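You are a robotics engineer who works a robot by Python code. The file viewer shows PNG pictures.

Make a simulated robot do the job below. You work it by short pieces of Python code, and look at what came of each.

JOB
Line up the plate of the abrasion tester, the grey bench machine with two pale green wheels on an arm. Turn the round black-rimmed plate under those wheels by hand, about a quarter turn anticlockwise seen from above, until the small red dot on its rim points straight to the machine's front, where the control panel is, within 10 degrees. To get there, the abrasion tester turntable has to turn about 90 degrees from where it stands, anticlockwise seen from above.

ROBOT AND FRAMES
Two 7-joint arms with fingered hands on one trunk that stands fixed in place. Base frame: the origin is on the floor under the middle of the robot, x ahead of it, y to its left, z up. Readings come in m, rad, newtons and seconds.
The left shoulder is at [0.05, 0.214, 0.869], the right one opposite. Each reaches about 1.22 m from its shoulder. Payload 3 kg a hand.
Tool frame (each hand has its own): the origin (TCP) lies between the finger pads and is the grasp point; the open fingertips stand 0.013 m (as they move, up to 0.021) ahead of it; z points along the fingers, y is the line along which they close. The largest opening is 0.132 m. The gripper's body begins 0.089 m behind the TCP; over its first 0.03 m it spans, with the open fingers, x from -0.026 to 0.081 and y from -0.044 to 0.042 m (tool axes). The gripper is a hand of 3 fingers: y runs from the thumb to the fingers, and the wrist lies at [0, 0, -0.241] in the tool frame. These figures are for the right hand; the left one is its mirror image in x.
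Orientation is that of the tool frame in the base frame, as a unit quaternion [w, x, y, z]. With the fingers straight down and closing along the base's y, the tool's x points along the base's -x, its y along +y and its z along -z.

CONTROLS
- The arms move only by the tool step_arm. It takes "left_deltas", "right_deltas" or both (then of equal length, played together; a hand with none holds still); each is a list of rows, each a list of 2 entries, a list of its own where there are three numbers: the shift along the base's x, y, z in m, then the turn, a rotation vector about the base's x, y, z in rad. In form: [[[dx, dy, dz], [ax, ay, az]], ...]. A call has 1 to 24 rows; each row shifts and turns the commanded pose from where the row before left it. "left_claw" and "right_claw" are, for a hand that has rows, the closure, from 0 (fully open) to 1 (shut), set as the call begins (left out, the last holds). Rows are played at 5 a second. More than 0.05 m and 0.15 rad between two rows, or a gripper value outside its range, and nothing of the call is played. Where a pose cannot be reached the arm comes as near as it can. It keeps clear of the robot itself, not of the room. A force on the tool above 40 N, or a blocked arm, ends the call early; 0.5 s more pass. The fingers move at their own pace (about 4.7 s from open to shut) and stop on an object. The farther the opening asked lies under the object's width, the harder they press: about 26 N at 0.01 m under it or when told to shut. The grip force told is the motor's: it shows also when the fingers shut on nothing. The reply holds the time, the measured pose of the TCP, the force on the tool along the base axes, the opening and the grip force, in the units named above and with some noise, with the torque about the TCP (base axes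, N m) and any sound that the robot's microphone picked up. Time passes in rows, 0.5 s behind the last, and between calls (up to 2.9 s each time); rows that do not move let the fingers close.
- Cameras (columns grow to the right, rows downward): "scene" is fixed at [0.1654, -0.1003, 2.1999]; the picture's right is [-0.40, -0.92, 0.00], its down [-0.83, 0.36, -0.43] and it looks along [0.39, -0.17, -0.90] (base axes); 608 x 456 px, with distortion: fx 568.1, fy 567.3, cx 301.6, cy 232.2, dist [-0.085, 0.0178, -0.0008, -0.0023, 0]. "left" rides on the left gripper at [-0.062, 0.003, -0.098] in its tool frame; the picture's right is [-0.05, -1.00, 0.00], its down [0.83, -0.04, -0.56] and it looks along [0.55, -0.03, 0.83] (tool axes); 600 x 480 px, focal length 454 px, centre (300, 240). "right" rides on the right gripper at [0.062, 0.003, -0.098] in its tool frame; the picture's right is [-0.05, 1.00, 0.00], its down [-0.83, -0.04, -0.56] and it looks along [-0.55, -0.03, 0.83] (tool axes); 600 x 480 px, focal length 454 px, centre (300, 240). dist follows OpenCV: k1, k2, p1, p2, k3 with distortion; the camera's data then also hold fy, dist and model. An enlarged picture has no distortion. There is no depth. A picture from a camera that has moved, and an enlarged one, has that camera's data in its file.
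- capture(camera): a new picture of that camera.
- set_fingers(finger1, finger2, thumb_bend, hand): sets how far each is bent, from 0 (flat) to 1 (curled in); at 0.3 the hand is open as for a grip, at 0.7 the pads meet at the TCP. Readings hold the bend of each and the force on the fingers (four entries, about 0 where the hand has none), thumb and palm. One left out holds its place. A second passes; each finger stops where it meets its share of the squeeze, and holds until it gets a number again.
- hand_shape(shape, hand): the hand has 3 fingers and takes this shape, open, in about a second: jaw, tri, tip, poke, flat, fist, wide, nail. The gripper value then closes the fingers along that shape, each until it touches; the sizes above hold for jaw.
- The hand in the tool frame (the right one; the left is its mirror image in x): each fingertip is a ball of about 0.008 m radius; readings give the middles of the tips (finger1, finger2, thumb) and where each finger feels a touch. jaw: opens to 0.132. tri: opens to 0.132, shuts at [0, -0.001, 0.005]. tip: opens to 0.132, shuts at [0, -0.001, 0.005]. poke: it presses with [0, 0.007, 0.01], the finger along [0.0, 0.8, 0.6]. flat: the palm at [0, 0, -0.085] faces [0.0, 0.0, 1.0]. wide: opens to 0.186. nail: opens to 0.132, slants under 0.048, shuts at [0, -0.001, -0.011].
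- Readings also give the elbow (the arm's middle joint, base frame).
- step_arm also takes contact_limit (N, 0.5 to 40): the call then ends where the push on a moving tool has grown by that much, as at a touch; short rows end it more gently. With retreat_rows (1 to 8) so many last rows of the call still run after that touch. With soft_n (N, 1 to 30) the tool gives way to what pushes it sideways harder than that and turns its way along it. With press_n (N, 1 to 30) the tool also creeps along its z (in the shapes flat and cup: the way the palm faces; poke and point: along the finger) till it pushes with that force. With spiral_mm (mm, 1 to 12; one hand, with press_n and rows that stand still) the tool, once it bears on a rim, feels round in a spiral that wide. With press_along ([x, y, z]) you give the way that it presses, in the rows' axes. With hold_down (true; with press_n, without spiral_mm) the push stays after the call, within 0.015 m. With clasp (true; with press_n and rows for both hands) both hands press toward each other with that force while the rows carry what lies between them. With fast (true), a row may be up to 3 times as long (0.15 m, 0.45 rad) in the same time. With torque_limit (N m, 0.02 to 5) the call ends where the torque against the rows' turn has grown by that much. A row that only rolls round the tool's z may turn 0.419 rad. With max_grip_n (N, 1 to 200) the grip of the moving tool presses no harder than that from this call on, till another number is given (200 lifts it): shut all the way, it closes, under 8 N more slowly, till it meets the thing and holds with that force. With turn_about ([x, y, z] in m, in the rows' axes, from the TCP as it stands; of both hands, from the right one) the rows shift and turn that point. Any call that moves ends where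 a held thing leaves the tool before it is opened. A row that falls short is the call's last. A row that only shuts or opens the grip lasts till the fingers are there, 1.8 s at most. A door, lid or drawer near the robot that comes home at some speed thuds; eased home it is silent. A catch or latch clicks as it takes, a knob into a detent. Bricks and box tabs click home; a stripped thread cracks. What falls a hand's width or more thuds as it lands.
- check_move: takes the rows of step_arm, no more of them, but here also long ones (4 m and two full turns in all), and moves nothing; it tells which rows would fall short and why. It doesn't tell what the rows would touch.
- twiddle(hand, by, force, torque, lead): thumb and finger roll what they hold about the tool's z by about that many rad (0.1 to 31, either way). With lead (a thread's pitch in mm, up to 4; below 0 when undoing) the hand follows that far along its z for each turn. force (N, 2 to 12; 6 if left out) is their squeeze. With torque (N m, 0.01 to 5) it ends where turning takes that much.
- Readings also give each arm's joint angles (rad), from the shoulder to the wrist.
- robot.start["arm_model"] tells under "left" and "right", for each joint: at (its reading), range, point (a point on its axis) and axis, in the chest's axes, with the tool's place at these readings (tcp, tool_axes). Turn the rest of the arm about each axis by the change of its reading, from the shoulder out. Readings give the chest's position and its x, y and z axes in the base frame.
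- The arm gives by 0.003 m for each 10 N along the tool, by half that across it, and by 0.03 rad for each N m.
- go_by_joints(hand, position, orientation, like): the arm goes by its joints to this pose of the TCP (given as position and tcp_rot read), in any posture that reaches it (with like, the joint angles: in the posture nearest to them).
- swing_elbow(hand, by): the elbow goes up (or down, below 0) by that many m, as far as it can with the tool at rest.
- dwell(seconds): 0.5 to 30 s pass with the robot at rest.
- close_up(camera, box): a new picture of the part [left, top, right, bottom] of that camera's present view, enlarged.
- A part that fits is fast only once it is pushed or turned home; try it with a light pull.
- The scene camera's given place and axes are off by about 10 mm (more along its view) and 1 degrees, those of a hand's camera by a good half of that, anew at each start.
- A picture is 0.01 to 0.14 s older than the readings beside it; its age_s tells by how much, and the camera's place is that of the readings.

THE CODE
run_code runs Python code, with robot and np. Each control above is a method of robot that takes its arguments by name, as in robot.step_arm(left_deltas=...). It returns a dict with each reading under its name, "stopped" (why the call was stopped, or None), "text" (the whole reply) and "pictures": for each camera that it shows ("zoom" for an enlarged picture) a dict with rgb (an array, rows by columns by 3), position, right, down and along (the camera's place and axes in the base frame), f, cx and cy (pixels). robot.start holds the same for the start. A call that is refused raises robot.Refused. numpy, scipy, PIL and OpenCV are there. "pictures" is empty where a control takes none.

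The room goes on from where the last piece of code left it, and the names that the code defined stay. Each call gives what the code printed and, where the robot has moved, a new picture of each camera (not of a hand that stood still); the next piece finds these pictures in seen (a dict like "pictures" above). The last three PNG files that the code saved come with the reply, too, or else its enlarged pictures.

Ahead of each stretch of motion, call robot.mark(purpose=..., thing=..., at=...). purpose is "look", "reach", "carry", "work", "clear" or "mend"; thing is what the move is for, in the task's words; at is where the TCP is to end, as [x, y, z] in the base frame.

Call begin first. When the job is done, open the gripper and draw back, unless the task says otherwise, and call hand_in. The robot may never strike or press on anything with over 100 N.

Request:
begin()

```text
The code runs in /workdir/runs/start0.
t: 0.0
left_position: [0.4349, 0.0221, 1.185]
left_tcp_rot: [0.0, 0.205, 0.979, 0.0]
left_wrist_force: [-0.3, 0.0, 0.1]
left_torque: [0.01, -0.07, -0.03]
left_opening: 0.1318
left_finger_force: 0.0
left_shape: jaw
left_bend: [0.3, 0.3, 0.3]
left_finger forces: [0.1, 0.0, 0.0, 0.0, 0.1, 0.1]
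left_fingertips: [[-0.0114, 0.0739, 0.0049], [0.0122, 0.0736, 0.005], [-0.0004, -0.075, 0.004]]
left_joint angles: [-0.478, 0.035, 0.009, 0.319, -0.019, 0.585, 1.63]
left_elbow: [0.2133, 0.1372, 1.4903]
right_position: [0.4157, -0.4732, 1.1549]
right_tcp_rot: [0.0, 0.205, 0.979, 0.0]
right_wrist_force: [0.5, 0.1, 0.1]
right_torque: [0.0, -0.02, -0.01]
right_opening: 0.1317
right_finger_force: 0.1
right_shape: jaw
right_bend: [0.3, 0.3, 0.3]
right_finger forces: [0.1, 0.0, 0.0, 0.1, 0.0, 0.0]
right_fingertips: [[0.0123, 0.0736, 0.005], [-0.012, 0.0731, 0.0045], [0.0005, -0.0746, 0.0044]]
right_joint angles: [0.588, 0.047, 0.019, 0.335, -0.037, 0.555, -1.754]
right_elbow: [0.209, -0.3334, 1.4813]
chest position: [-0.0003, 0.0001, 0.9534]
chest axes: [[1.0, 0.0, 0.0], [0.0, 1.0, 0.0], [0.0, 0.0, 1.0]]
at 0 s; pictures: scene, right, left
```

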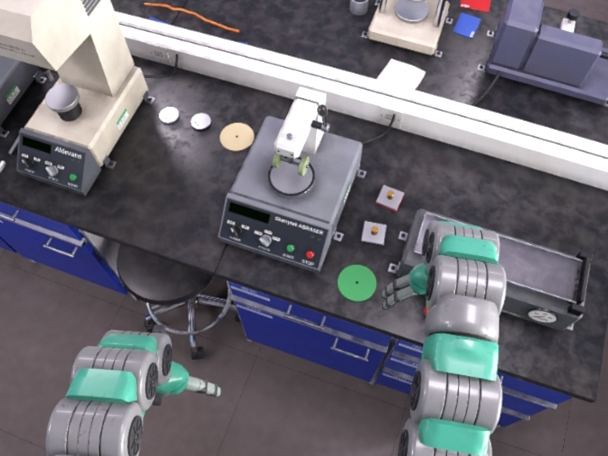

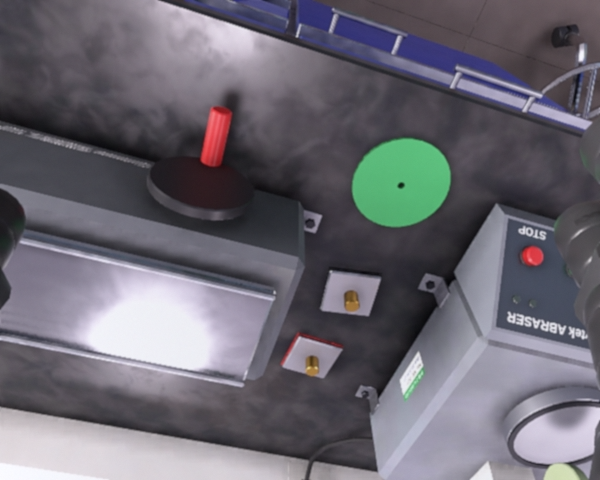

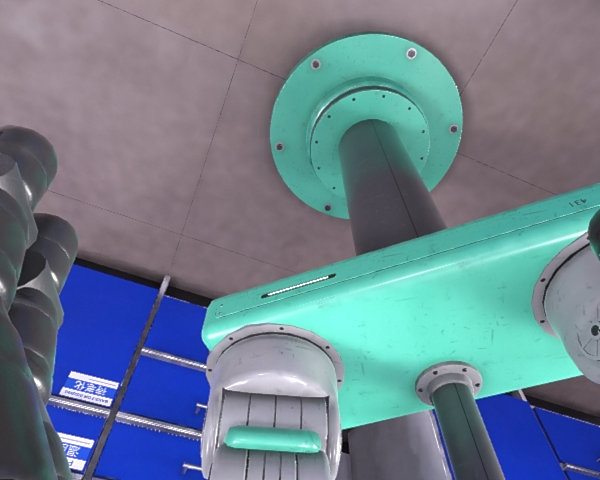

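```python
from PIL import Image
import cv2
r=robot.close_up(camera="scene", box=[200,80,380,280])
Image.fromarray(r['pictures']['zoom']['rgb']).save('a.png')
z1=r['pictures']['zoom']
print({k:v for k,v in z1.items() if k!='rgb'}, z1['rgb'].shape)
r=robot.close_up(camera="scene", box=[250,130,340,205])
Image.fromarray(r['pictures']['zoom']['rgb']).save('b.png')
z2=r['pictures']['zoom']
print({k:v for k,v in z2.items() if k!='rgb'}, z2['rgb'].shape)
r=robot.close_up(camera="right", box=[470,360,600,480])
Image.fromarray(r['pictures']['zoom']['rgb']).save('c.png')
z3=r['pictures']['zoom']
print({k:v for k,v in z3.items() if k!='rgb'}, z3['rgb'].shape)
print(robot.start.keys())
print(robot.start['arm_model'])
for k,p in robot.start['pictures'].items(): print(k,{a:b for a,b in p.items() if a!='rgb'})
```

```text
{'position': array([ 0.1654, -0.1003,  2.1999]), 'right': array([-0.4021, -0.9156,  0.    ]), 'down': array([-0.8269,  0.3632, -0.4293]), 'along': array([ 0.393 , -0.1726, -0.9032]), 'f': 1280.2, 'cx': 330.0, 'cy': 346.1, 'age_s': 0.046} (454, 608, 3)
{'position': array([ 0.1654, -0.1003,  2.1999]), 'right': array([-0.4021, -0.9156,  0.    ]), 'down': array([-0.8269,  0.3632, -0.4293]), 'along': array([ 0.393 , -0.1726, -0.9032]), 'f': 3422.2, 'cx': 343.5, 'cy': 618.4, 'age_s': 0.046} (454, 608, 3)
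{'position': array([ 0.3616, -0.4461,  1.252 ]), 'right': array([0.4479, 0.894 , 0.0015]), 'down': array([ 0.7439, -0.3736,  0.5541]), 'along': array([ 0.496 , -0.2472, -0.8325]), 'f': 1814.7, 'cx': -600.0, 'cy': -480.0, 'age_s': 0.046} (480, 600, 3)
dict_keys(['stopped', 'text', 't', 'left_position', 'left_tcp_rot', 'left_wrist_force', 'left_torque', 'left_opening', 'left_finger_force', 'left_shape', 'left_bend', 'left_finger forces', 'left_fingertips', 'left_joint angles', 'left_elbow', 'right_position', 'right_tcp_rot', 'right_wrist_force', 'right_torque', 'right_opening', 'right_finger_force', 'right_shape', 'right_bend', 'right_finger forces', 'right_fingertips', 'right_joint angles', 'right_elbow', 'chest position', 'chest axes', 'pictures', 'arm_model'])
{'left': {'at': [-0.4777, 0.03491, 0.0096, 0.32009, -0.01937, 0.58556, 1.62944], 'range': [[-2.46091, 2.46091], [-0.41888, 0.64577], [-0.62832, 0.62832], [-0.29671, 0.64577], [-2.86234, 2.86234], [-0.68068, 0.68068], [-3.00197, 3.00197]], 'point': [[0.05, 0.2138, -0.085], [0.057, 0.2101, 0.1513], [0.0714, 0.2035, 0.302], [0.2128, 0.1357, 0.5387], [0.2791, 0.1018, 0.5527], [0.4358, 0.0218, 0.4721], [0.4358, 0.0218, 0.4121]], 'axis': [[0.0, 0.0, 1.0], [1.3793, 2.6641, 0.0], [-1.7664, 0.9145, 0.2086], [1.8317, 3.5551, -0.0759], [-0.8753, 0.447, -0.1846], [1.3645, 2.6717, 0.0001], [0.0, -0.0001, 1.0]], 'slides': [False, False, False, False, False, False, False], 'tcp': [0.4358, 0.0218, 0.2308], 'tool_axes': [[-0.9157, 0.4019, 0.0001], [0.4019, 0.9157, 0.0], [0.0, 0.0001, -1.0]]}, 'right': {'at': [0.588, 0.04643, 0.01885, 0.33423, -0.03752, 0.55501, -1.75406], 'range': [[-2.46091, 2.46091], [-0.41888, 0.64577], [-0.62832, 0.62832], [-0.29671, 0.64577], [-2.86234, 2.86234], [-0.68068, 0.68068], [-3.00197, 3.00197]], 'point':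 [[0.05, -0.2137, -0.085], [0.0588, -0.2196, 0.1511], [0.0755, -0.2325, 0.3012], [0.2107, -0.3338, 0.5273], [0.2731, -0.3762, 0.5344], [0.4161, -0.4734, 0.4424], [0.4161, -0.4734, 0.3824]], 'axis': [[0.0, 0.0, -1.0], [1.6641, 2.4961, 0.0], [1.648, -1.0987, -0.2778], [2.2346, 3.3142, 0.1491], [0.8235, -0.5595, 0.094], [1.6859, 2.4815, -0.0001], [0.0, 0.0, -1.0]], 'slides': [False, False, False, False, False, False, False], 'tcp': [0.4161, -0.4734, 0.2011], 'tool_axes': [[-0.9157, 0.4018, 0.0], [0.4018, 0.9157, 0.0], [0.0, 0.0, -1.0]]}}
scene {'position': array([ 0.1654, -0.1003,  2.1999]), 'right': array([-0.4021, -0.9156,  0.    ]), 'down': array([-0.8269,  0.3632, -0.4293]), 'along': array([ 0.393 , -0.1726, -0.9032]), 'f': 568.1, 'cx': 301.6, 'cy': 232.2, 'fy': 567.3, 'dist': array([-0.085 ,  0.0178, -0.0008, -0.0023,  0.    ]), 'model': 'radial', 'age_s': 0.046}
right {'position': array([ 0.3616, -0.4461,  1.252 ]), 'right': array([0.4479, 0.894 , 0.0015]), 'down': array([ 0.7439, -0.3736,  0.5541]), 'along': array([ 0.496 , -0.2472, -0.8325]), 'f': 453.7, 'cx': 300.0, 'cy': 240.0, 'age_s': 0.046}
left {'position': array([4.9300e-01, 8.0000e-04, 1.2822e+00]), 'right': array([-0.3531, -0.9356, -0.    ]), 'down': array([-0.7784,  0.2938,  0.5549]), 'along': array([-0.5191,  0.1959, -0.832 ]), 'f': 453.7, 'cx': 300.0, 'cy': 240.0, 'age_s': 0.037}
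at 0 s; pictures: a.png, b.png, c.png
```

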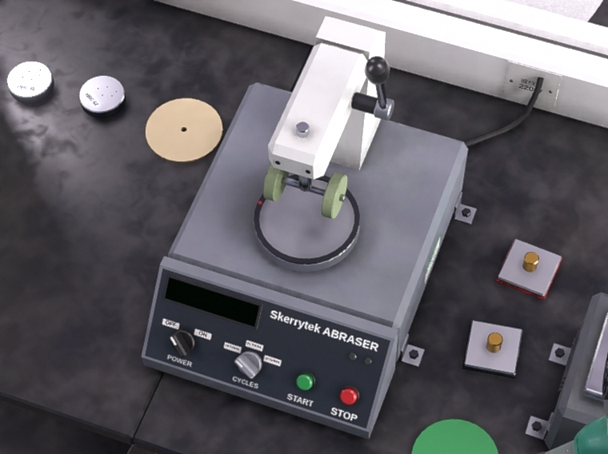

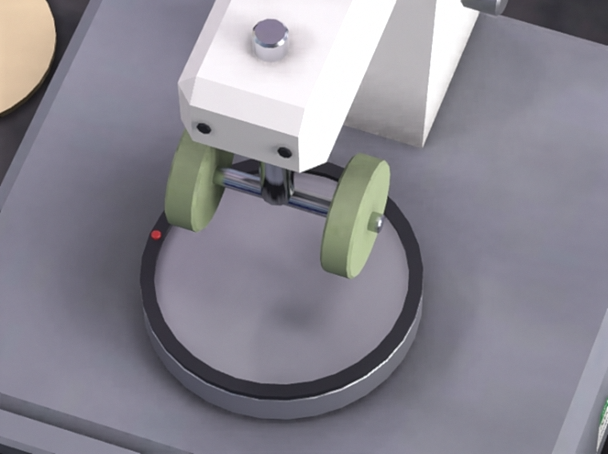

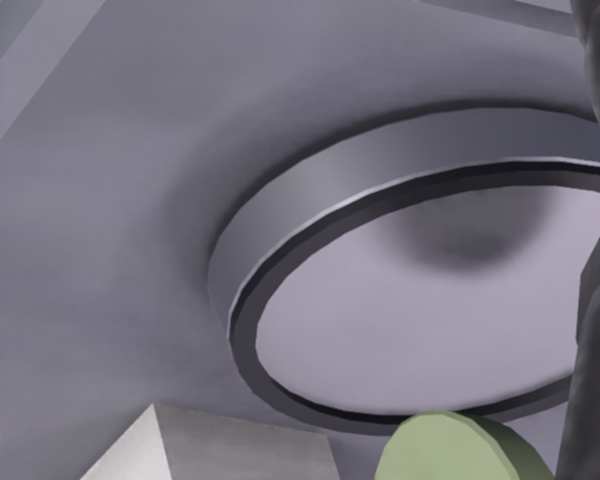

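```python
def zoom(cam,box,name=None):
    p=robot.close_up(camera=cam, box=box)['pictures']['zoom']
    if name: Image.fromarray(p['rgb']).save(name)
    return p
def ray(p,u,v):
    if 'dist' in p and p['dist'] is not None:
        K=np.array([[p['f'],0,p['cx']],[0,p.get('fy',p['f']),p['cy']],[0,0,1]])
        x,y=cv2.undistortPoints(np.array([[[u,v]]],float),K,np.array(p['dist']))[0,0]
    else:
        x=(u-p['cx'])/p['f']; y=(v-p['cy'])/p['f']
    d=np.array(p['along'])+x*np.array(p['right'])+y*np.array(p['down'])
    return np.array(p['position']), d/np.linalg.norm(d)
def tri(*obs):
    A=np.zeros((3,3));b=np.zeros(3);rs=[]
    for p,u,v in obs:
        o,d=ray(p,u,v);M=np.eye(3)-np.outer(d,d);A+=M;b+=M@o;rs.append((o,M))
    X=np.linalg.solve(A,b)
    return X,[float(np.linalg.norm(M@(X-o))) for o,M in rs]
def onz(p,u,v,z):
    o,d=ray(p,u,v);return o+d*(z-o[2])/d[2]
def proj(p,X):
    d=np.array(X)-p['position']
    return np.array([p['cx']+p['f']*(d@p['right'])/(d@p['along']),p['cy']+p['f']*(d@p['down'])/(d@p['along'])])
z4=zoom('right',[300,180,600,420],'a.png')
z5=zoom('scene',[280,180,420,310],'b.png')
z6=zoom('right',[360,288,600,480],'c.png')
```

```text
at 0 s; pictures: a.png, b.png, c.png
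```

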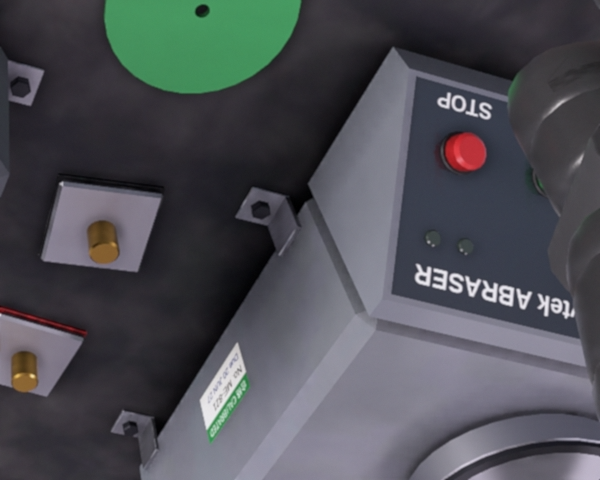

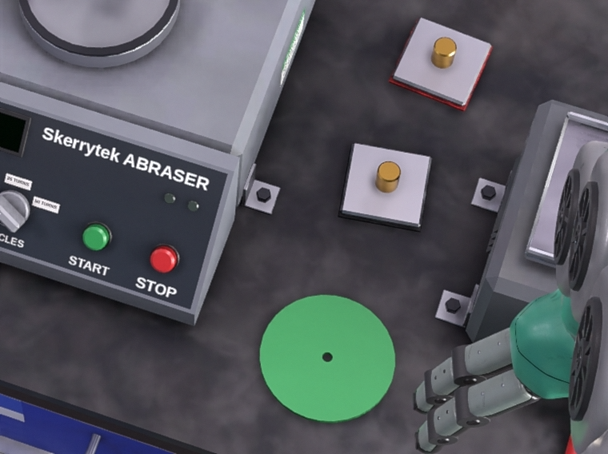

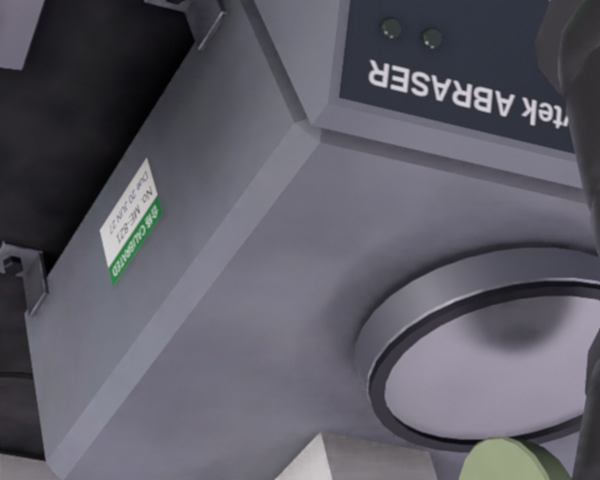

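```python
np.set_printoptions(precision=4,suppress=True)
print('green hole',tri((z4,202,11),(z5,327.5,357)))
print('stop',tri((z4,466,152),(z5,163.5,259.5)))
print('led1',tri((z4,433,239),(z5,193,206)))
print('led2',tri((z4,466,247),(z5,169.5,198.5)))
print('bolt',tri((z4,260,210),(z5,263.5,194.5)))
print('brass1',tri((z4,104,252),(z5,388.5,170)))
print('brass2',tri((z4,25,381),(z5,445,46)))
print('panel corner TR',tri((z4,391,294),(z5,232,173)))
print('panel corner BR',tri((z4,416,77),(z5,191,309)))
print('col corner',tri((z3,155,404),(z2,423,147)))
print('back corner',tri((z6,62,478),(z1,463,141)))
from scipy.optimize import least_squares
# inner edge of black ring
s_pts=[(155,275),(160,305),(178,340),(215,370),(250,382),(282,384),(320,379),(360,360),(392,325),(408,280),(404,245),(390,215),(163,243)]
s_out=[(141,275),(147,312),(170,355),(210,385),(250,397),(282,399),(325,393),(370,371),(405,333),(423,275),(415,235),(395,203),(152,228)]
h_in=[(256,345),(262,315),(290,275),(340,237),(400,208),(470,189),(530,185),(590,191),(268,375),(310,402),(380,416),(500,402),(560,378)]
h_out=[(230,345),(240,380),(280,414),(340,433),(380,435),(530,416),(570,400)]
for z in np.arange(0.90,1.08,0.01):
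    out=[]
    for p,pts in ((z2,s_pts),(z3,h_in)):
        P=np.array([onz(p,u,v,z)[:2] for u,v in pts])
        f=least_squares(lambda q:np.linalg.norm(P-q[:2],axis=1)-q[2],[*P.mean(0),0.05])
        out.append((f.x,round(float(np.std(f.fun)),5)))
    print(round(z,3),out)
```

```text
green hole (array([ 0.5752, -0.4389,  0.8544]), [0.012531647586198033, 0.012531647586197639])
stop (array([ 0.6746, -0.3525,  0.9019]), [0.012331177468478208, 0.012331177468478127])
led1 (array([ 0.6897, -0.3828,  0.934 ]), [0.011676108073569258, 0.011676108073569336])
led2 (array([ 0.7024, -0.3701,  0.933 ]), [0.01172617646917797, 0.01172617646917807])
bolt (array([ 0.7053, -0.4508,  0.861 ]), [0.010843088400780717, 0.01084308840078083])
brass1 (array([ 0.6686, -0.5323,  0.8962]), [0.007829390934540898, 0.007829390934540645])
brass2 (array([ 0.7425, -0.6154,  0.8963]), [0.004676953228082821, 0.004676953228082558])
panel corner TR (array([ 0.6896, -0.4115,  0.9591]), [0.00957414341624073, 0.009574143416240797])
panel corner BR (array([ 0.642 , -0.3593,  0.8758]), [0.012651375527556167, 0.012651375527556012])
col corner (array([ 0.8999, -0.4677,  0.9588]), [0.008562579240510753, 0.008562579240510718])
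back corner (array([ 0.8846, -0.5901,  0.96  ]), [0.005209177293194073, 0.005209177293193812])
0.9 [(array([ 0.8963, -0.3915,  0.056 ]), 0.00048), (array([ 1.0049, -0.3795,  0.0637]), 0.00072)]
0.91 [(array([ 0.8907, -0.3893,  0.0555]), 0.00048), (array([ 0.9866, -0.3814,  0.0619]), 0.0007)]
0.92 [(array([ 0.8851, -0.3871,  0.0551]), 0.00047), (array([ 0.9683, -0.3833,  0.0601]), 0.00068)]
0.93 [(array([ 0.8794, -0.3848,  0.0547]), 0.00047), (array([ 0.95  , -0.3852,  0.0583]), 0.00066)]
0.94 [(array([ 0.8738, -0.3826,  0.0542]), 0.00046), (array([ 0.9318, -0.3871,  0.0565]), 0.00064)]
0.95 [(array([ 0.8682, -0.3803,  0.0538]), 0.00046), (array([ 0.9135, -0.389 ,  0.0547]), 0.00062)]
0.96 [(array([ 0.8626, -0.3781,  0.0534]), 0.00046), (array([ 0.8952, -0.3909,  0.0529]), 0.0006)]
0.97 [(array([ 0.8569, -0.3758,  0.0529]), 0.00045), (array([ 0.8769, -0.3928,  0.0511]), 0.00058)]
0.98 [(array([ 0.8513, -0.3736,  0.0525]), 0.00045), (array([ 0.8587, -0.3946,  0.0493]), 0.00055)]
0.99 [(array([ 0.8457, -0.3714,  0.0521]), 0.00045), (array([ 0.8404, -0.3965,  0.0474]), 0.00053)]
1.0 [(array([ 0.8401, -0.3691,  0.0516]), 0.00044), (array([ 0.8221, -0.3984,  0.0456]), 0.00051)]
1.01 [(array([ 0.8344, -0.3669,  0.0512]), 0.00044), (array([ 0.8038, -0.4003,  0.0438]), 0.00049)]
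1.02 [(array([ 0.8288, -0.3646,  0.0508]), 0.00044), (array([ 0.7856, -0.4022,  0.042 ]), 0.00047)]
1.03 [(array([ 0.8232, -0.3624,  0.0504]), 0.00043), (array([ 0.7673, -0.4041,  0.0402]), 0.00045)]
1.04 [(array([ 0.8176, -0.3602,  0.0499]), 0.00043), (array([ 0.749 , -0.406 ,  0.0384]), 0.00043)]
1.05 [(array([ 0.812 , -0.3579,  0.0495]), 0.00042), (array([ 0.7307, -0.4079,  0.0366]), 0.00041)]
1.06 [(array([ 0.8063, -0.3557,  0.0491]), 0.00042), (array([ 0.7125, -0.4098,  0.0348]), 0.00039)]
1.07 [(array([ 0.8007, -0.3534,  0.0486]), 0.00042), (array([ 0.6942, -0.4117,  0.033 ]), 0.00037)]
1.08 [(array([ 0.7951, -0.3512,  0.0482]), 0.00041), (array([ 0.6759, -0.4136,  0.0311]), 0.00035)]
at 0 s; pictures: none, as the robot has not moved
```

```python
from scipy.spatial.transform import Rotation as R
pairs=[((z4,202,11),(z5,327.5,357)),((z4,466,152),(z5,163.5,259.5)),((z4,433,239),(z5,193,206)),((z4,466,247),(z5,169.5,198.5)),((z4,260,210),(z5,263.5,194.5)),((z4,104,252),(z5,388.5,170)),((z4,25,381),(z5,445,46)),((z4,391,294),(z5,232,173)),((z4,416,77),(z5,191,309)),((z3,155,404),(z2,423,147)),((z4,21,86),(z5,452,305)),((z4,130,428),(z1,466,212))]
def adj(p,q):
    Rm=R.from_rotvec(q[3:6]).as_matrix();o=dict(p)
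    o['position']=p['position']+q[:3]
    for k in('right','down','along'):o[k]=Rm@p[k]
    return o
def res(x):
    qs,qh=x[:6],x[6:12];c=x[12:15];r=x[15]
    out=list(qs[:3]/0.01)+list(qs[3:]/0.012)+list(qh[:3]/0.005)+list(qh[3:]/0.007)
    for (a,u,v),(b,s,t) in pairs:
        A,B=adj(a,qh),adj(b,qs)
        o1,d1=ray(A,u,v);o2,d2=ray(B,s,t);n=np.cross(d1,d2);n/=np.linalg.norm(n)
        out.append((o1-o2)@n/0.001)
    for p,pts in((adj(z2,qs),s_pts),(adj(z3,qh),h_in)):
        for u,v in pts: out.append((np.linalg.norm(onz(p,u,v,c[2])[:2]-c[:2])-r)/0.0007)
    return np.array(out)
f=least_squares(res,np.r_[np.zeros(12),0.85,-0.39,0.98,0.05],loss='soft_l1')
print(f.x, f.fun[12:24])
qs,qh=f.x[:6],f.x[6:12];C=f.x[12:15]
for (a,u,v),(b,s,t) in pairs: print(tri((adj(a,qh),u,v),(adj(b,qs),s,t)))
Z1,Z2=adj(z1,qs),adj(z2,qs)
P=np.array([onz(Z2,u,v,C[2])[:2] for u,v in s_out]);print('outer',least_squares(lambda q:np.linalg.norm(P-q[:2],axis=1)-q[2],[*P.mean(0),0.05]).x)
d=onz(Z2,156,235,C[2])-C;print('dot',d,np.degrees(np.arctan2(d[1],d[0])))
for n,a,b in [('front top edge',(162,270),(392,341)),('back edge',(257,84),(463,141)),('left',(170,252),(250,86)),('right',(393,326),(461,143))]:
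    A=onz(Z1,*a,0.96);B=onz(Z1,*b,0.96);e=B-A;print(n,A,B,np.linalg.norm(e),np.degrees(np.arctan2(e[1],e[0])))
z7=zoom('scene',[255,85,355,185],'a.png')
z8=zoom('scene',[365,245,465,320],'b.png')
z9=zoom('scene',[130,340,230,415],'c.png')
```

```text
[ 0.0064 -0.0052  0.0017  0.0013 -0.0186 -0.0059 -0.0014  0.0012 -0.0004
  0.0056 -0.0139  0.0024  0.8923 -0.3866  0.9703  0.0535] [ 0.0578  0.363  -0.4331 -0.1847 -0.2434 -0.3032  0.2808  1.9248  0.5957
  0.3405 -0.2796 -0.0428]
(array([ 0.6065, -0.4435,  0.8283]), [2.8875860095163548e-05, 2.8875860094921747e-05])
(array([ 0.7029, -0.3529,  0.8922]), [0.00018148501787985369, 0.00018148501788010972])
(array([ 0.7208, -0.3844,  0.9218]), [0.00021653428160297108, 0.00021653428160290297])
(array([ 0.7329, -0.3713,  0.9226]), [9.233374789800461e-05, 9.233374789791688e-05])
(array([ 0.7443, -0.4568,  0.8357]), [0.00012171992145608754, 0.00012171992145634107])
(array([ 0.7158, -0.5479,  0.8547]), [0.0001516231468920877, 0.0001516231468920419])
(array([ 0.7929, -0.6368,  0.8589]), [0.0001404151500295067, 0.00014041515002959196])
(array([ 0.7224, -0.4146,  0.9451]), [0.0009624171348060895, 0.0009624171348061177])
(array([ 0.6694, -0.3599,  0.8651]), [0.00029784409121488576, 0.0002978440912147867])
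(array([ 0.9382, -0.4734,  0.9509]), [0.00017026816460555909, 0.00017026816460558681])
(array([ 0.6061, -0.5483,  0.8268]), [0.00013977984017971424, 0.00013977984017977005])
(array([ 0.8939, -0.6009,  0.8399]), [2.139663240864917e-05, 2.1396632408510664e-05])
outer [ 0.8918 -0.3862  0.0599]
dot [ 0.0402  0.0409 -0.    ] 45.45812497728474
front top edge [ 0.902  -0.2139  0.96  ] [ 0.7161 -0.4101  0.96  ] 0.2701912236429034 -133.45030129995274
back edge [ 1.0964 -0.4098  0.96  ] [ 0.9194 -0.5982  0.96  ] 0.2585230847912186 -133.194684570471
left [ 0.9201 -0.2304  0.96  ] [ 1.0971 -0.4009  0.96  ] 0.24580817680715078 -43.9321568161281
right [ 0.7322 -0.4189  0.96  ] [ 0.9178 -0.5948  0.96  ] 0.2557353054190027 -43.468900847353865
at 0 s; pictures: a.png, b.png, c.png
```

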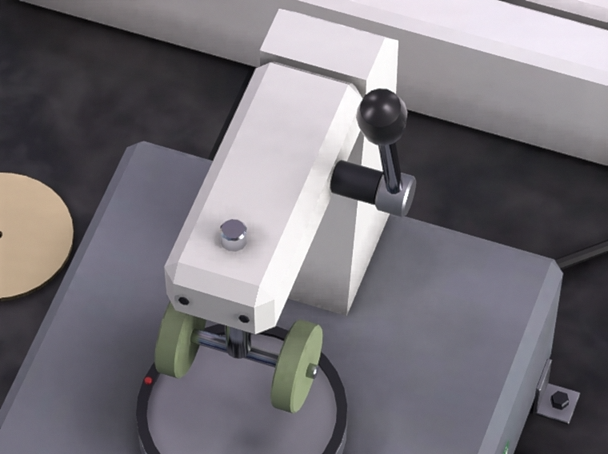

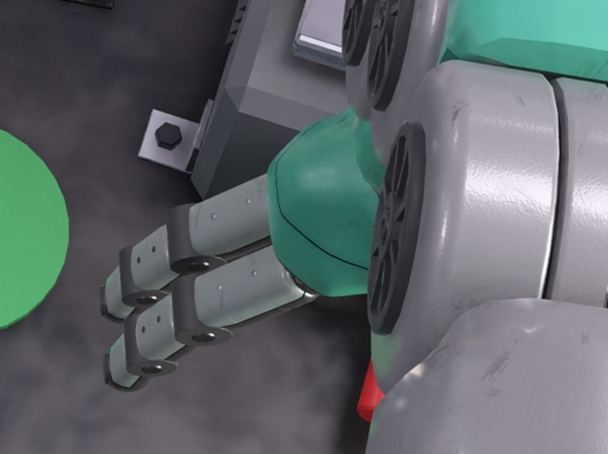

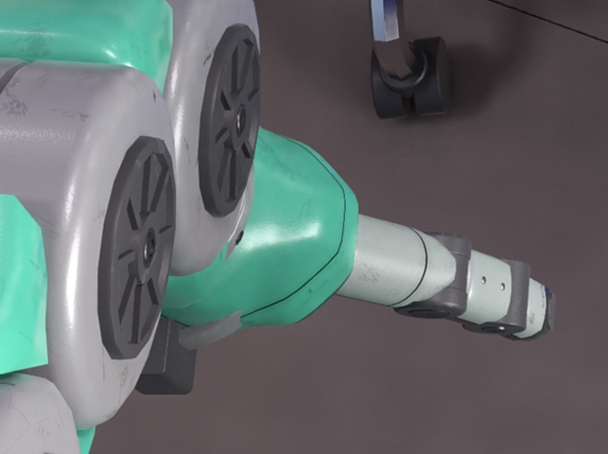

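```python
def Rq(q): return R.from_quat([q[1],q[2],q[3],q[0]])
S=robot.start
def tips(s,h): return np.array(s[h+'_position'])+Rq(s[h+'_tcp_rot']).apply(np.array(s[h+'_fingertips']))
tr,tl=tips(S,'right'),tips(S,'left')
for p,X in((z8,tr[0]),(z8,tr[1]),(z9,tl[2])): print(proj(p,X),proj(adj(p,qs),X),p['f']*0.008/1.1)
known=[(z8,tr[0],(126,367)),(z8,tr[1],(121,296)),(z9,tl[2],(533,313))]
def res2(x):
    out=list(res(x))
    for p,X,uv in known: out+=list((proj(adj(p,x[:6]),X)-uv)/5)
    return np.array(out)
f=least_squares(res2,np.r_[np.zeros(12),0.85,-0.39,0.98,0.05])
print(f.x, f.fun[12:24],f.fun[-6:])
qs,qh=f.x[:6],f.x[6:12];C=f.x[12:15]
for (a,u,v),(b,s,t) in pairs: print(tri((adj(a,qh),u,v),(adj(b,qs),s,t)))
Z1,Z2,Z7=adj(z1,qs),adj(z2,qs),adj(z7,qs)
for n,a,b in [('front top edge',(162,270),(392,341)),('back edge',(257,84),(463,141)),('left',(170,252),(250,86)),('right',(393,326),(461,143))]:
    A=onz(Z1,*a,0.955);B=onz(Z1,*b,0.955);e=B-A;print(n,A,B,np.linalg.norm(e),np.degrees(np.arctan2(e[1],e[0])))
yaw=np.radians(-43.3)
Fw=np.array([np.cos(yaw),np.sin(yaw),0]);Lf=np.array([-np.sin(yaw),np.cos(yaw),0]);Up=np.array([0,0,1.])
M=np.c_[Fw,Lf,Up]
def onlat(p,u,v,l):
    o,d=ray(p,u,v);o=M.T@(o-C);d=M.T@d
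    return o+d*(l-o[1])/d[1]
def onfw(p,u,v,l):
    o,d=ray(p,u,v);o=M.T@(o-C);d=M.T@d
    return o+d*(l-o[0])/d[0]
print('axle mid',onlat(Z2,277,191,0),onfw(Z2,277,191,0))
print('top knob',onlat(Z2,270,33,0),onfw(Z2,270,33,0))
print('screws mid',onlat(Z2,244,140,0))
print('axle end',onfw(Z2,379,223,0))
print('wheel bottom from hand',onfw(adj(z3,qh),445,412,0),onlat(adj(z3,qh),445,412,-0.035))
```

```text
[133.6899 289.8532] [151.1718 367.2441] 24.67490909090909
[130.5501 219.184 ] [147.2441 295.94  ] 24.67490909090909
[542.5962 220.8504] [558.6703 311.3414] 24.2
[ 0.0065 -0.0119  0.0018  0.001  -0.0158 -0.0072 -0.0051 -0.0049  0.0012
  0.005  -0.0127  0.001   0.8866 -0.3938  0.9721  0.0533] [-0.0611  0.2841 -0.4619 -0.2225 -0.3452 -0.3005  0.3104  1.9273  0.4845
  0.264  -0.2707 -0.1082] [ 0.1868  0.013   0.4319 -0.0658 -0.0558  0.0015]
(array([ 0.6012, -0.4501,  0.8314]), [3.05502770800512e-05, 3.055027707997949e-05])
(array([ 0.6977, -0.36  ,  0.8945]), [0.00014202745530776328, 0.00014202745530766695])
(array([ 0.7156, -0.3914,  0.9241]), [0.00023094874259610359, 0.00023094874259595085])
(array([ 0.7276, -0.3783,  0.9247]), [0.00011123942499959708, 0.00011123942499971672])
(array([ 0.7385, -0.4635,  0.8384]), [0.000172609864370375, 0.00017260986437027991])
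(array([ 0.71  , -0.5543,  0.8575]), [0.0001502529612612119, 0.00015025296126149374])
(array([ 0.7867, -0.6429,  0.8616]), [0.0001552165125169987, 0.00015521651251671146])
(array([ 0.7172, -0.4214,  0.9473]), [0.000963645986565324, 0.0009636459865655099])
(array([ 0.6642, -0.3669,  0.8677]), [0.000242258459506882, 0.00024225845950690662])
(array([ 0.9321, -0.4803,  0.9528]), [0.00013197827120635267, 0.00013197827120627487])
(array([ 0.6005, -0.5544,  0.8304]), [0.00013534560527809976, 0.0001353456052781174])
(array([ 0.8873, -0.6073,  0.8426]), [5.41200616985609e-05, 5.412006169881421e-05])
front top edge [ 0.9004 -0.2221  0.955 ] [ 0.7141 -0.4187  0.955 ] 0.2707930262801268 -133.46562272248894
back edge [ 1.0946 -0.4186  0.955 ] [ 0.9174 -0.6074  0.955 ] 0.2590013690121568 -133.1838037581692
left [ 0.9185 -0.2387  0.955 ] [ 1.0954 -0.4097  0.955 ] 0.24610644096984846 -44.03987355792748
right [ 0.7302 -0.4275  0.955 ] [ 0.9158 -0.604   0.955 ] 0.2561560967991235 -43.554782931198545
axle mid [-0.0014  0.      0.0655] [0.     0.0006 0.0632]
top knob [-0.0013  0.      0.1727] [0.     0.0005 0.1707]
screws mid [-0.0327  0.      0.1455]
axle end [ 0.     -0.0431  0.0614]
wheel bottom from hand [ 0.     -0.0234  0.0326] [-0.0105 -0.035   0.0401]
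at 0 s; pictures: none, as the robot has not moved
```

```python
th=np.radians(32)
Rg=R.from_matrix(np.c_[-Fw*np.cos(th)-Up*np.sin(th),Lf,Fw*np.sin(th)-Up*np.cos(th)])
p0=np.array(S['right_position']);R0=Rq(S['right_tcp_rot'])
def rim(a,r=0.056,h=0): a=np.radians(a);return C+np.array([r*np.cos(a),r*np.sin(a),h])
pv=rim(91)-0.075*Fw+0.075*Up-0.02*Lf
print(pv,(Rg*R0.inv()).as_rotvec())
rows=[[list(pv-p0),list((Rg*R0.inv()).as_rotvec())],[list(rim(91,h=0.012)-pv),[0,0,0]]]
for a in range(91,200,15): rows.append([list(rim(a+15)-rim(a)),[0,0,0]])
print(robot.check_move(right_deltas=rows)['text'])
```

```text
[ 0.8174 -0.3009  1.0471] [-0.3096 -0.4681 -0.3339]
every row is in reach
right fingertips at the last pose, as now bent (base frame): [[0.884, -0.364, 0.973], [0.899, -0.378, 0.986], [0.789, -0.479, 0.981]]
at 0 s; pictures: scene
```

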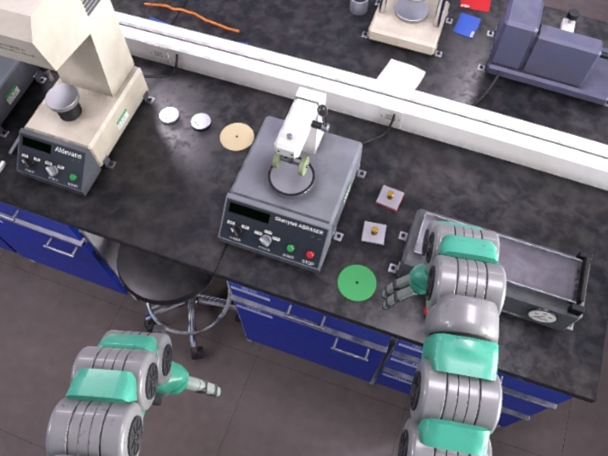

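```python
robot.mark(purpose="reach",thing="abrasion tester turntable",at=[float(v) for v in rim(91,h=0.015)])
s=robot.hand_shape(shape="poke",hand="right")
print(s['text'])
_=zoom('scene',[365,235,465,310],'a.png')
```

```text
t: 1.6
left_position: [0.4349, 0.0221, 1.185]
left_tcp_rot: [0.0, 0.205, 0.979, 0.0]
left_wrist_force: [0.1, 0.0, 0.4]
left_torque: [0.02, 0.0, 0.01]
left_opening: 0.1318
left_finger_force: 0.0
left_shape: jaw
left_bend: [0.3, 0.3, 0.3]
left_finger forces: [0.0, 0.0, 0.1, 0.1, 0.1, 0.1]
left_fingertips: [[-0.0114, 0.0739, 0.0049], [0.0122, 0.0736, 0.005], [-0.0004, -0.075, 0.004]]
left_joint angles: [-0.478, 0.035, 0.009, 0.319, -0.019, 0.585, 1.63]
left_elbow: [0.2133, 0.1372, 1.4903]
right_position: [0.4156, -0.4732, 1.1549]
right_tcp_rot: [0.0, 0.205, 0.979, 0.0]
right_wrist_force: [0.0, 0.0, 1.1]
right_torque: [-0.03, 0.0, -0.01]
right_opening: 0.0
right_finger_force: 0.2
right_shape: poke
right_bend: [0.73, 0.73, 1.0]
right_finger forces: [0.1, 0.0, 0.1, 0.0, 0.1, 0.0]
right_fingertips: [[0.0118, 0.0156, -0.0185], [-0.0113, 0.0157, -0.019], [0.0003, 0.0251, -0.0156]]
right_joint angles: [0.588, 0.047, 0.019, 0.335, -0.037, 0.555, -1.754]
right_elbow: [0.209, -0.3334, 1.4813]
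chest position: [-0.0003, 0.0001, 0.9534]
chest axes: [[1.0, 0.0, 0.0], [0.0, 1.0, 0.0], [0.0, 0.0, 1.0]]
at 2 s; pictures: scene, right, a.png
```

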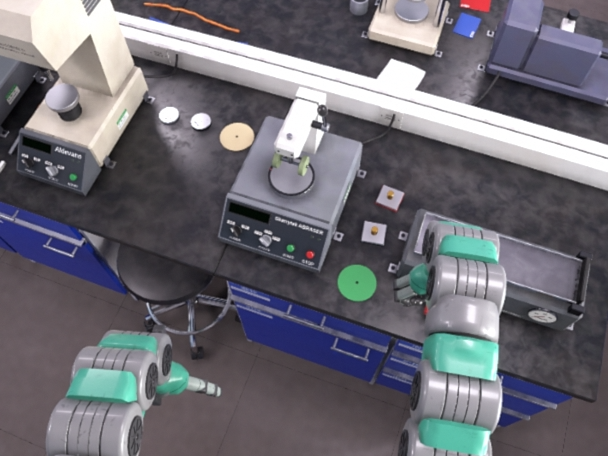

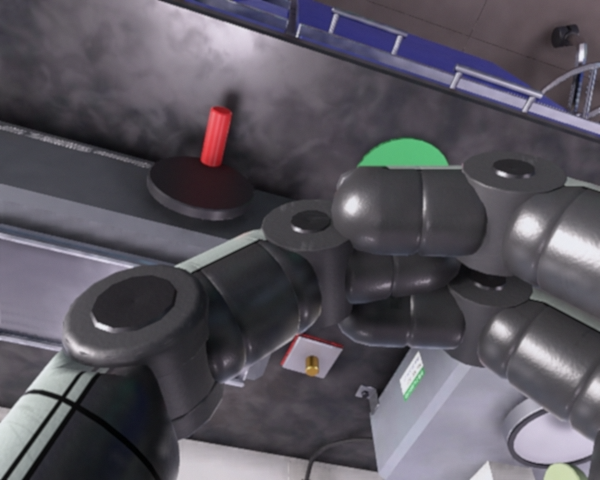

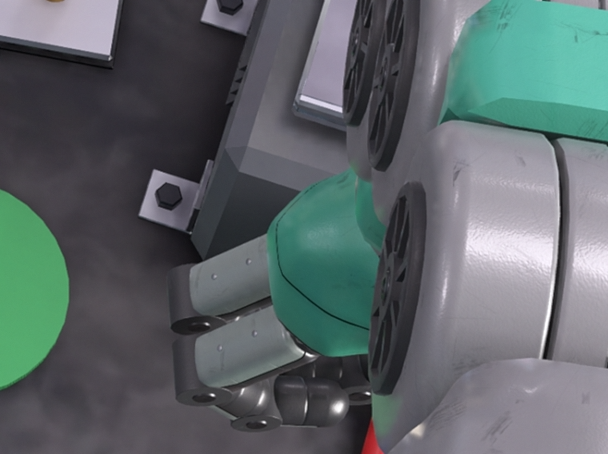

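```python
cur_p=p0.copy();cur_R=R0
def rows_to(p,Rt,n):
    t=np.linspace(0,1,n+1);e=0.35*t+0.65*(3*t**2-2*t**3);de=np.diff(e)
    dp=np.array(p)-cur_p;rv=(Rt*cur_R.inv()).as_rotvec()
    return [[[float(v) for v in dp*k],[float(v) for v in rv*k]] for k in de]
def show(s):
    for k in('t','stopped','right_position','right_tcp_rot','right_wrist_force','right_torque','right_bend','right_finger forces','right_fingertips','right_elbow'): print(k,s.get(k))
    for k in s:
        if k not in S: print(k,s[k])
s=robot.step_arm(right_deltas=rows_to(pv,Rg,13));cur_p=pv.copy();cur_R=Rg
show(s)
```

```text
t 4.8
stopped None
right_position [0.8165, -0.3028, 1.0469]
right_tcp_rot [0.257, 0.354, 0.893, -0.102]
right_wrist_force [0.4, 0.1, 0.6]
right_torque [0.04, 0.0, 0.01]
right_bend [0.72, 0.72, 1.0]
right_finger forces [0.0, 0.0, 0.0, 0.0, 0.0, 0.1]
right_fingertips [[0.0113, 0.0172, -0.022], [-0.0119, 0.0176, -0.0225], [0.0004, 0.0259, -0.0201]]
right_elbow [0.4551, -0.19, 1.3218]
right joints allow a turn about the tool's z of [3.665, -2.269]
at 5 s; pictures: scene, right
```

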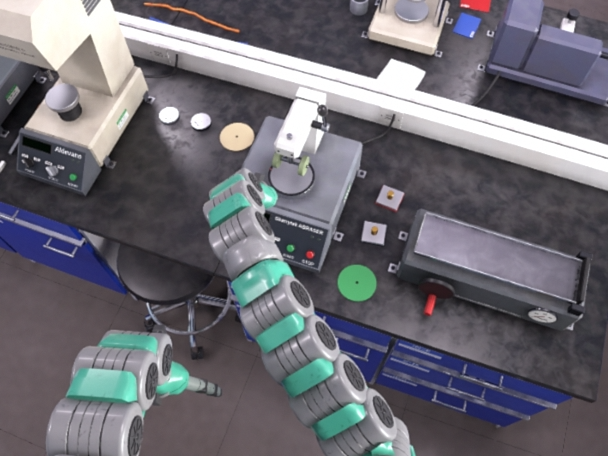

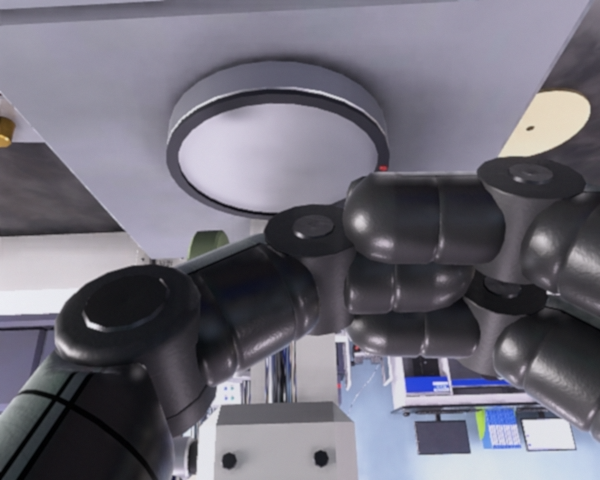

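```python
s1=s
h1=zoom('right',[150,30,410,238],'a.png')
h1f=seen['right']
Image.fromarray(cv2.resize(h1f['rgb'],None,fx=2,fy=2,interpolation=cv2.INTER_CUBIC)).save('b.png')
_=zoom('scene',[215,140,335,230],'c.png')
print({k:v for k,v in h1.items() if k!='rgb'})
print([proj(h1f,X) for X in tips(s,'right')], proj(h1f,C))
```

```text
{'position': array([ 0.743 , -0.2286,  1.0963]), 'right': array([0.7166, 0.6969, 0.0283]), 'down': array([ 0.2695, -0.314 ,  0.9104]), 'along': array([ 0.6434, -0.6447, -0.4128]), 'f': 1046.9, 'cx': 346.2, 'cy': 484.6, 'age_s': 0.019}
[array([381.023 , 240.5865]), array([378.4428, 326.876 ]), array([417.9027, 275.983 ])] [271.4921 199.1775]
at 5 s; pictures: a.png, b.png, c.png
```

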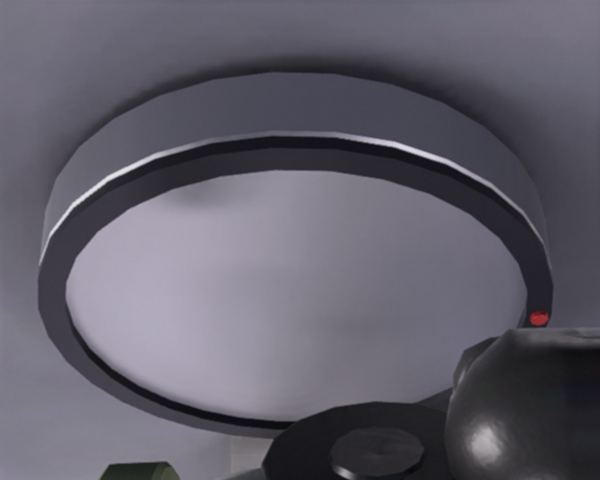

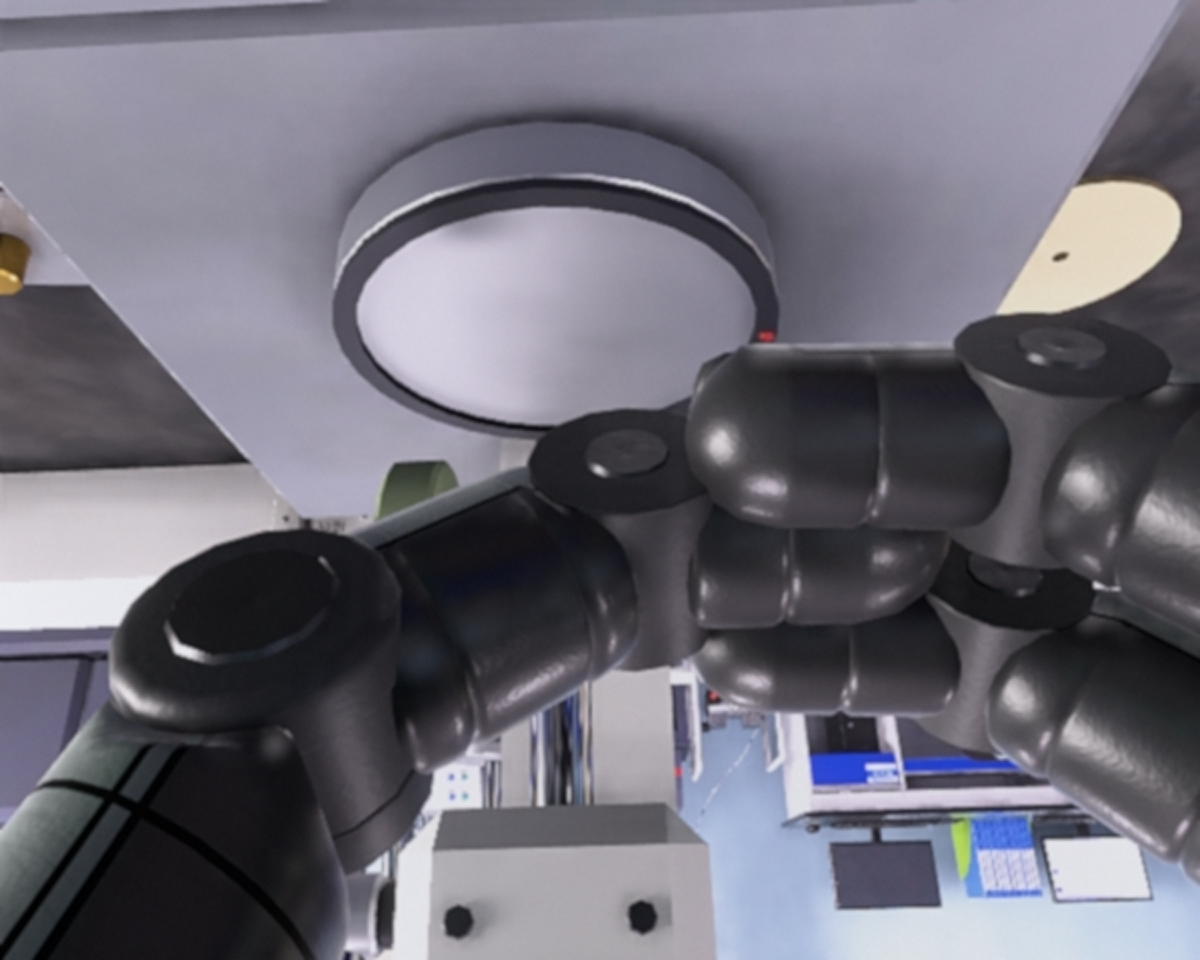

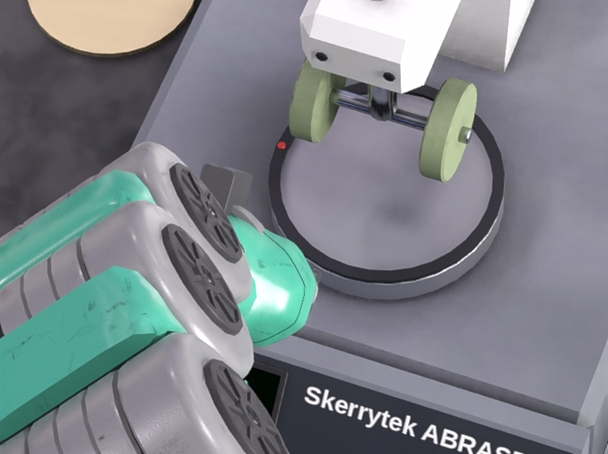

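```python
def adjh(p,q):
    B=np.c_[p['right'],p['down'],p['along']]
    return adj(p,np.r_[B@q[:3],B@q[3:]])
h1_in=[(66,292),(76,258),(102,230),(150,200),(205,180),(280,170),(340,171),(400,182),(455,205),(500,240),(523,277),(527,305),(78,332),(120,372),(180,402),(240,417)]
h1_out=[(38,292),(50,335),(90,380),(150,414),(220,434),(553,300),(300,148),(200,158),(400,160),(100,203),(500,208)]
multi=[[(a,u,v,'h'),(b,s_,t,'s')] for (a,u,v),(b,s_,t) in pairs if (u,v)!=(391,294)]
multi+= [[(h1,539.5,318,'h'),(z2,156,235,'s')],[(h1f,530,128,'h'),(z1,184,129.5,'s')],[(h1f,229,460,'h'),(z2,285,152.5,'s')],[(h1f,321,458,'h'),(z2,203.5,128.5,'s')]]
def res3(x):
    qs,qh=x[:6],x[6:12];c=x[12:15];r=x[15];ro=x[16]
    out=list(qs[:3]/0.01)+list(qs[3:]/0.012)+list(qh[:3]/0.005)+list(qh[3:]/0.008)
    for m in multi:
        rr=[ray(adjh(p,qh) if k=='h' else adj(p,qs),u,v) for p,u,v,k in m]
        n=np.cross(rr[0][1],rr[1][1]);n/=np.linalg.norm(n);out.append((rr[0][0]-rr[1][0])@n/0.001)
    for p,pts,r_ in((adj(z2,qs),s_pts,r),(adjh(z3,qh),h_in,r),(adjh(h1,qh),h1_in,r),(adj(z2,qs),s_out,ro),(adjh(h1,qh),h1_out,ro)):
        for u,v in pts: out.append((np.linalg.norm(onz(p,u,v,c[2])[:2]-c[:2])-r_)/0.0007)
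    for p,X,uv in known: out+=list((proj(adj(p,qs),X)-uv)/6)
    T=tips(s1,'right')
    for X,uv in zip(T,[(386,220),(378,321),(438,275)]): out+=list((proj(adjh(h1f,qh),X)-uv)/8)
    return np.array(out)
f=least_squares(res3,np.r_[np.zeros(12),0.86,-0.38,0.97,0.052,0.058],loss='soft_l1')
print(f.x);print(f.fun[12:27],f.fun[-12:],np.std(f.fun[27:-12]))
print('sd',np.sqrt(np.diag(np.linalg.inv(f.jac.T@f.jac)))[12:])
qs,qh=f.x[:6],f.x[6:12];C=f.x[12:15]
for m in multi:
    X,_e=tri(*[((adjh(p,qh) if k=='h' else adj(p,qs)),u,v) for p,u,v,k in m]);print(X,M.T@(X-C))
zc=adj(zoom('scene',[215,140,335,230]),qs)
for t in [(-0.062,0,-0.098),(0.062,0,-0.098),(0,0,-0.1),(0,0.055,-0.045),(-0.04,0,-0.15),(0,0.06,-0.15),(0,0,-0.18)]:
    print(t,proj(zc,np.array(s1['right_position'])+Rq(s1['right_tcp_rot']).apply(t)))
```

```text
[ 0.0066 -0.0191 -0.014   0.0025 -0.0184  0.0031  0.0008  0.0021  0.0119
  0.      0.0015 -0.0053  0.8932 -0.3918  0.9561  0.0529  0.0597]
[-0.1591  0.0961 -0.4152 -0.1903 -0.1156 -0.0941  0.2313  0.2261  1.1081
 -0.2202 -0.236  -0.4194 -0.3218 -0.3614 -0.4679] [ 1.1217  0.6348  1.4336  0.3902 -2.6754  0.2853  0.2376  1.1199  0.6785
  0.8968 -1.124  -0.5606] 1.3663192511000932
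sd [0.0026 0.0023 0.0021 0.0003 0.0003]
[ 0.6069 -0.45    0.8209] [-0.1685 -0.2387 -0.1351]
[ 0.7029 -0.3596  0.8821] [-0.1606 -0.1071 -0.0739]
[ 0.7208 -0.3907  0.9118] [-0.1263 -0.1175 -0.0442]
[ 0.7328 -0.3776  0.9121] [-0.1265 -0.0996 -0.044 ]
[ 0.7456 -0.4628  0.8239] [-0.0587 -0.1529 -0.1321]
[ 0.7174 -0.5534  0.8444] [-0.0171 -0.2382 -0.1117]
[ 0.7958 -0.642   0.8466] [ 0.1007 -0.2489 -0.1095]
[ 0.6693 -0.3668  0.8558] [-0.1801 -0.1353 -0.1003]
[ 0.9408 -0.4784  0.9357] [ 0.094  -0.0304 -0.0204]
[ 0.6073 -0.5539  0.8195] [-0.097  -0.3141 -0.1366]
[ 0.8979 -0.6066  0.8246] [ 0.1507 -0.1531 -0.1315]
[ 0.933  -0.3511  0.9567] [0.001  0.0569 0.0006]
[ 1.1617 -0.3289  0.8204] [ 0.1523  0.2299 -0.1357]
[ 0.8603 -0.3835  1.0974] [-0.0297 -0.0165  0.1414]
[ 0.883  -0.3593  1.0976] [-0.0298  0.0166  0.1415]
(-0.062, 0, -0.098) [251.7172 132.5131]
(0.062, 0, -0.098) [173.1335 411.2047]
(0, 0, -0.1) [210.9314 272.781 ]
(0, 0.055, -0.045) [129.6047 236.5862]
(-0.04, 0, -0.15) [204.9043 179.4761]
(0, 0.06, -0.15) [ 43.7171 231.8582]
(0, 0, -0.18) [157.6751 274.2709]
at 5 s; pictures: 020_zoom.png
```

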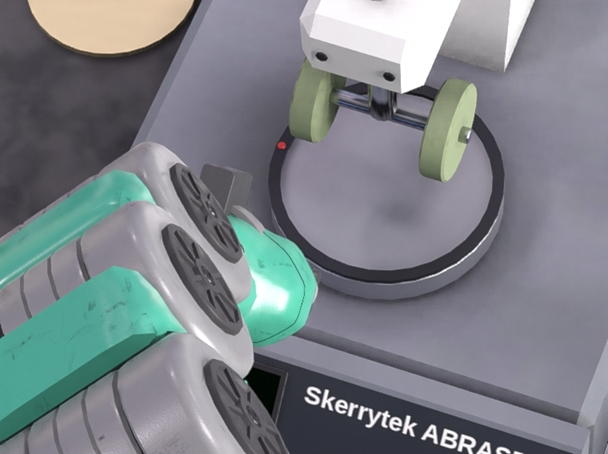

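```python
tp=rim(91,h=0.008)-Rg.apply([0,-0.066,0.007])
robot.mark(purpose="reach",thing="abrasion tester turntable",at=[float(v) for v in tp])
s=robot.set_fingers(thumb_bend=0.36,hand="right");show(s);s2=s
h2=zoom('right',[0,100,250,300],'a.png')
zc2=zoom('scene',[215,140,335,230],'b.png')
print(proj(h2,tips(s,'right')[2]),proj(adjh(h2,qh),tips(s,'right')[2]),proj(adj(zc2,qs),tips(s,'right')[2]))
```

```text
t 6.1
stopped None
right_position [0.8163, -0.3028, 1.0469]
right_tcp_rot [0.257, 0.354, 0.893, -0.102]
right_wrist_force [-0.9, -0.6, 0.5]
right_torque [0.02, 0.01, 0.03]
right_bend [0.74, 0.74, 0.99]
right_finger forces [0.0, 0.0, 0.0, 0.0, 0.1, 0.0]
right_fingertips [[0.012, 0.0148, -0.0226], [-0.0113, 0.0142, -0.0223], [-0.0003, 0.0216, -0.0193]]
right_elbow [0.4551, -0.19, 1.3218]
left_mean force [-0.21, 0.16, -0.04]
right_mean force [0.06, 0.1, -0.3]
[952.2794 424.5828] [971.6636 411.6378] [214.299  257.5332]
at 6 s; pictures: scene, a.png, b.png
```

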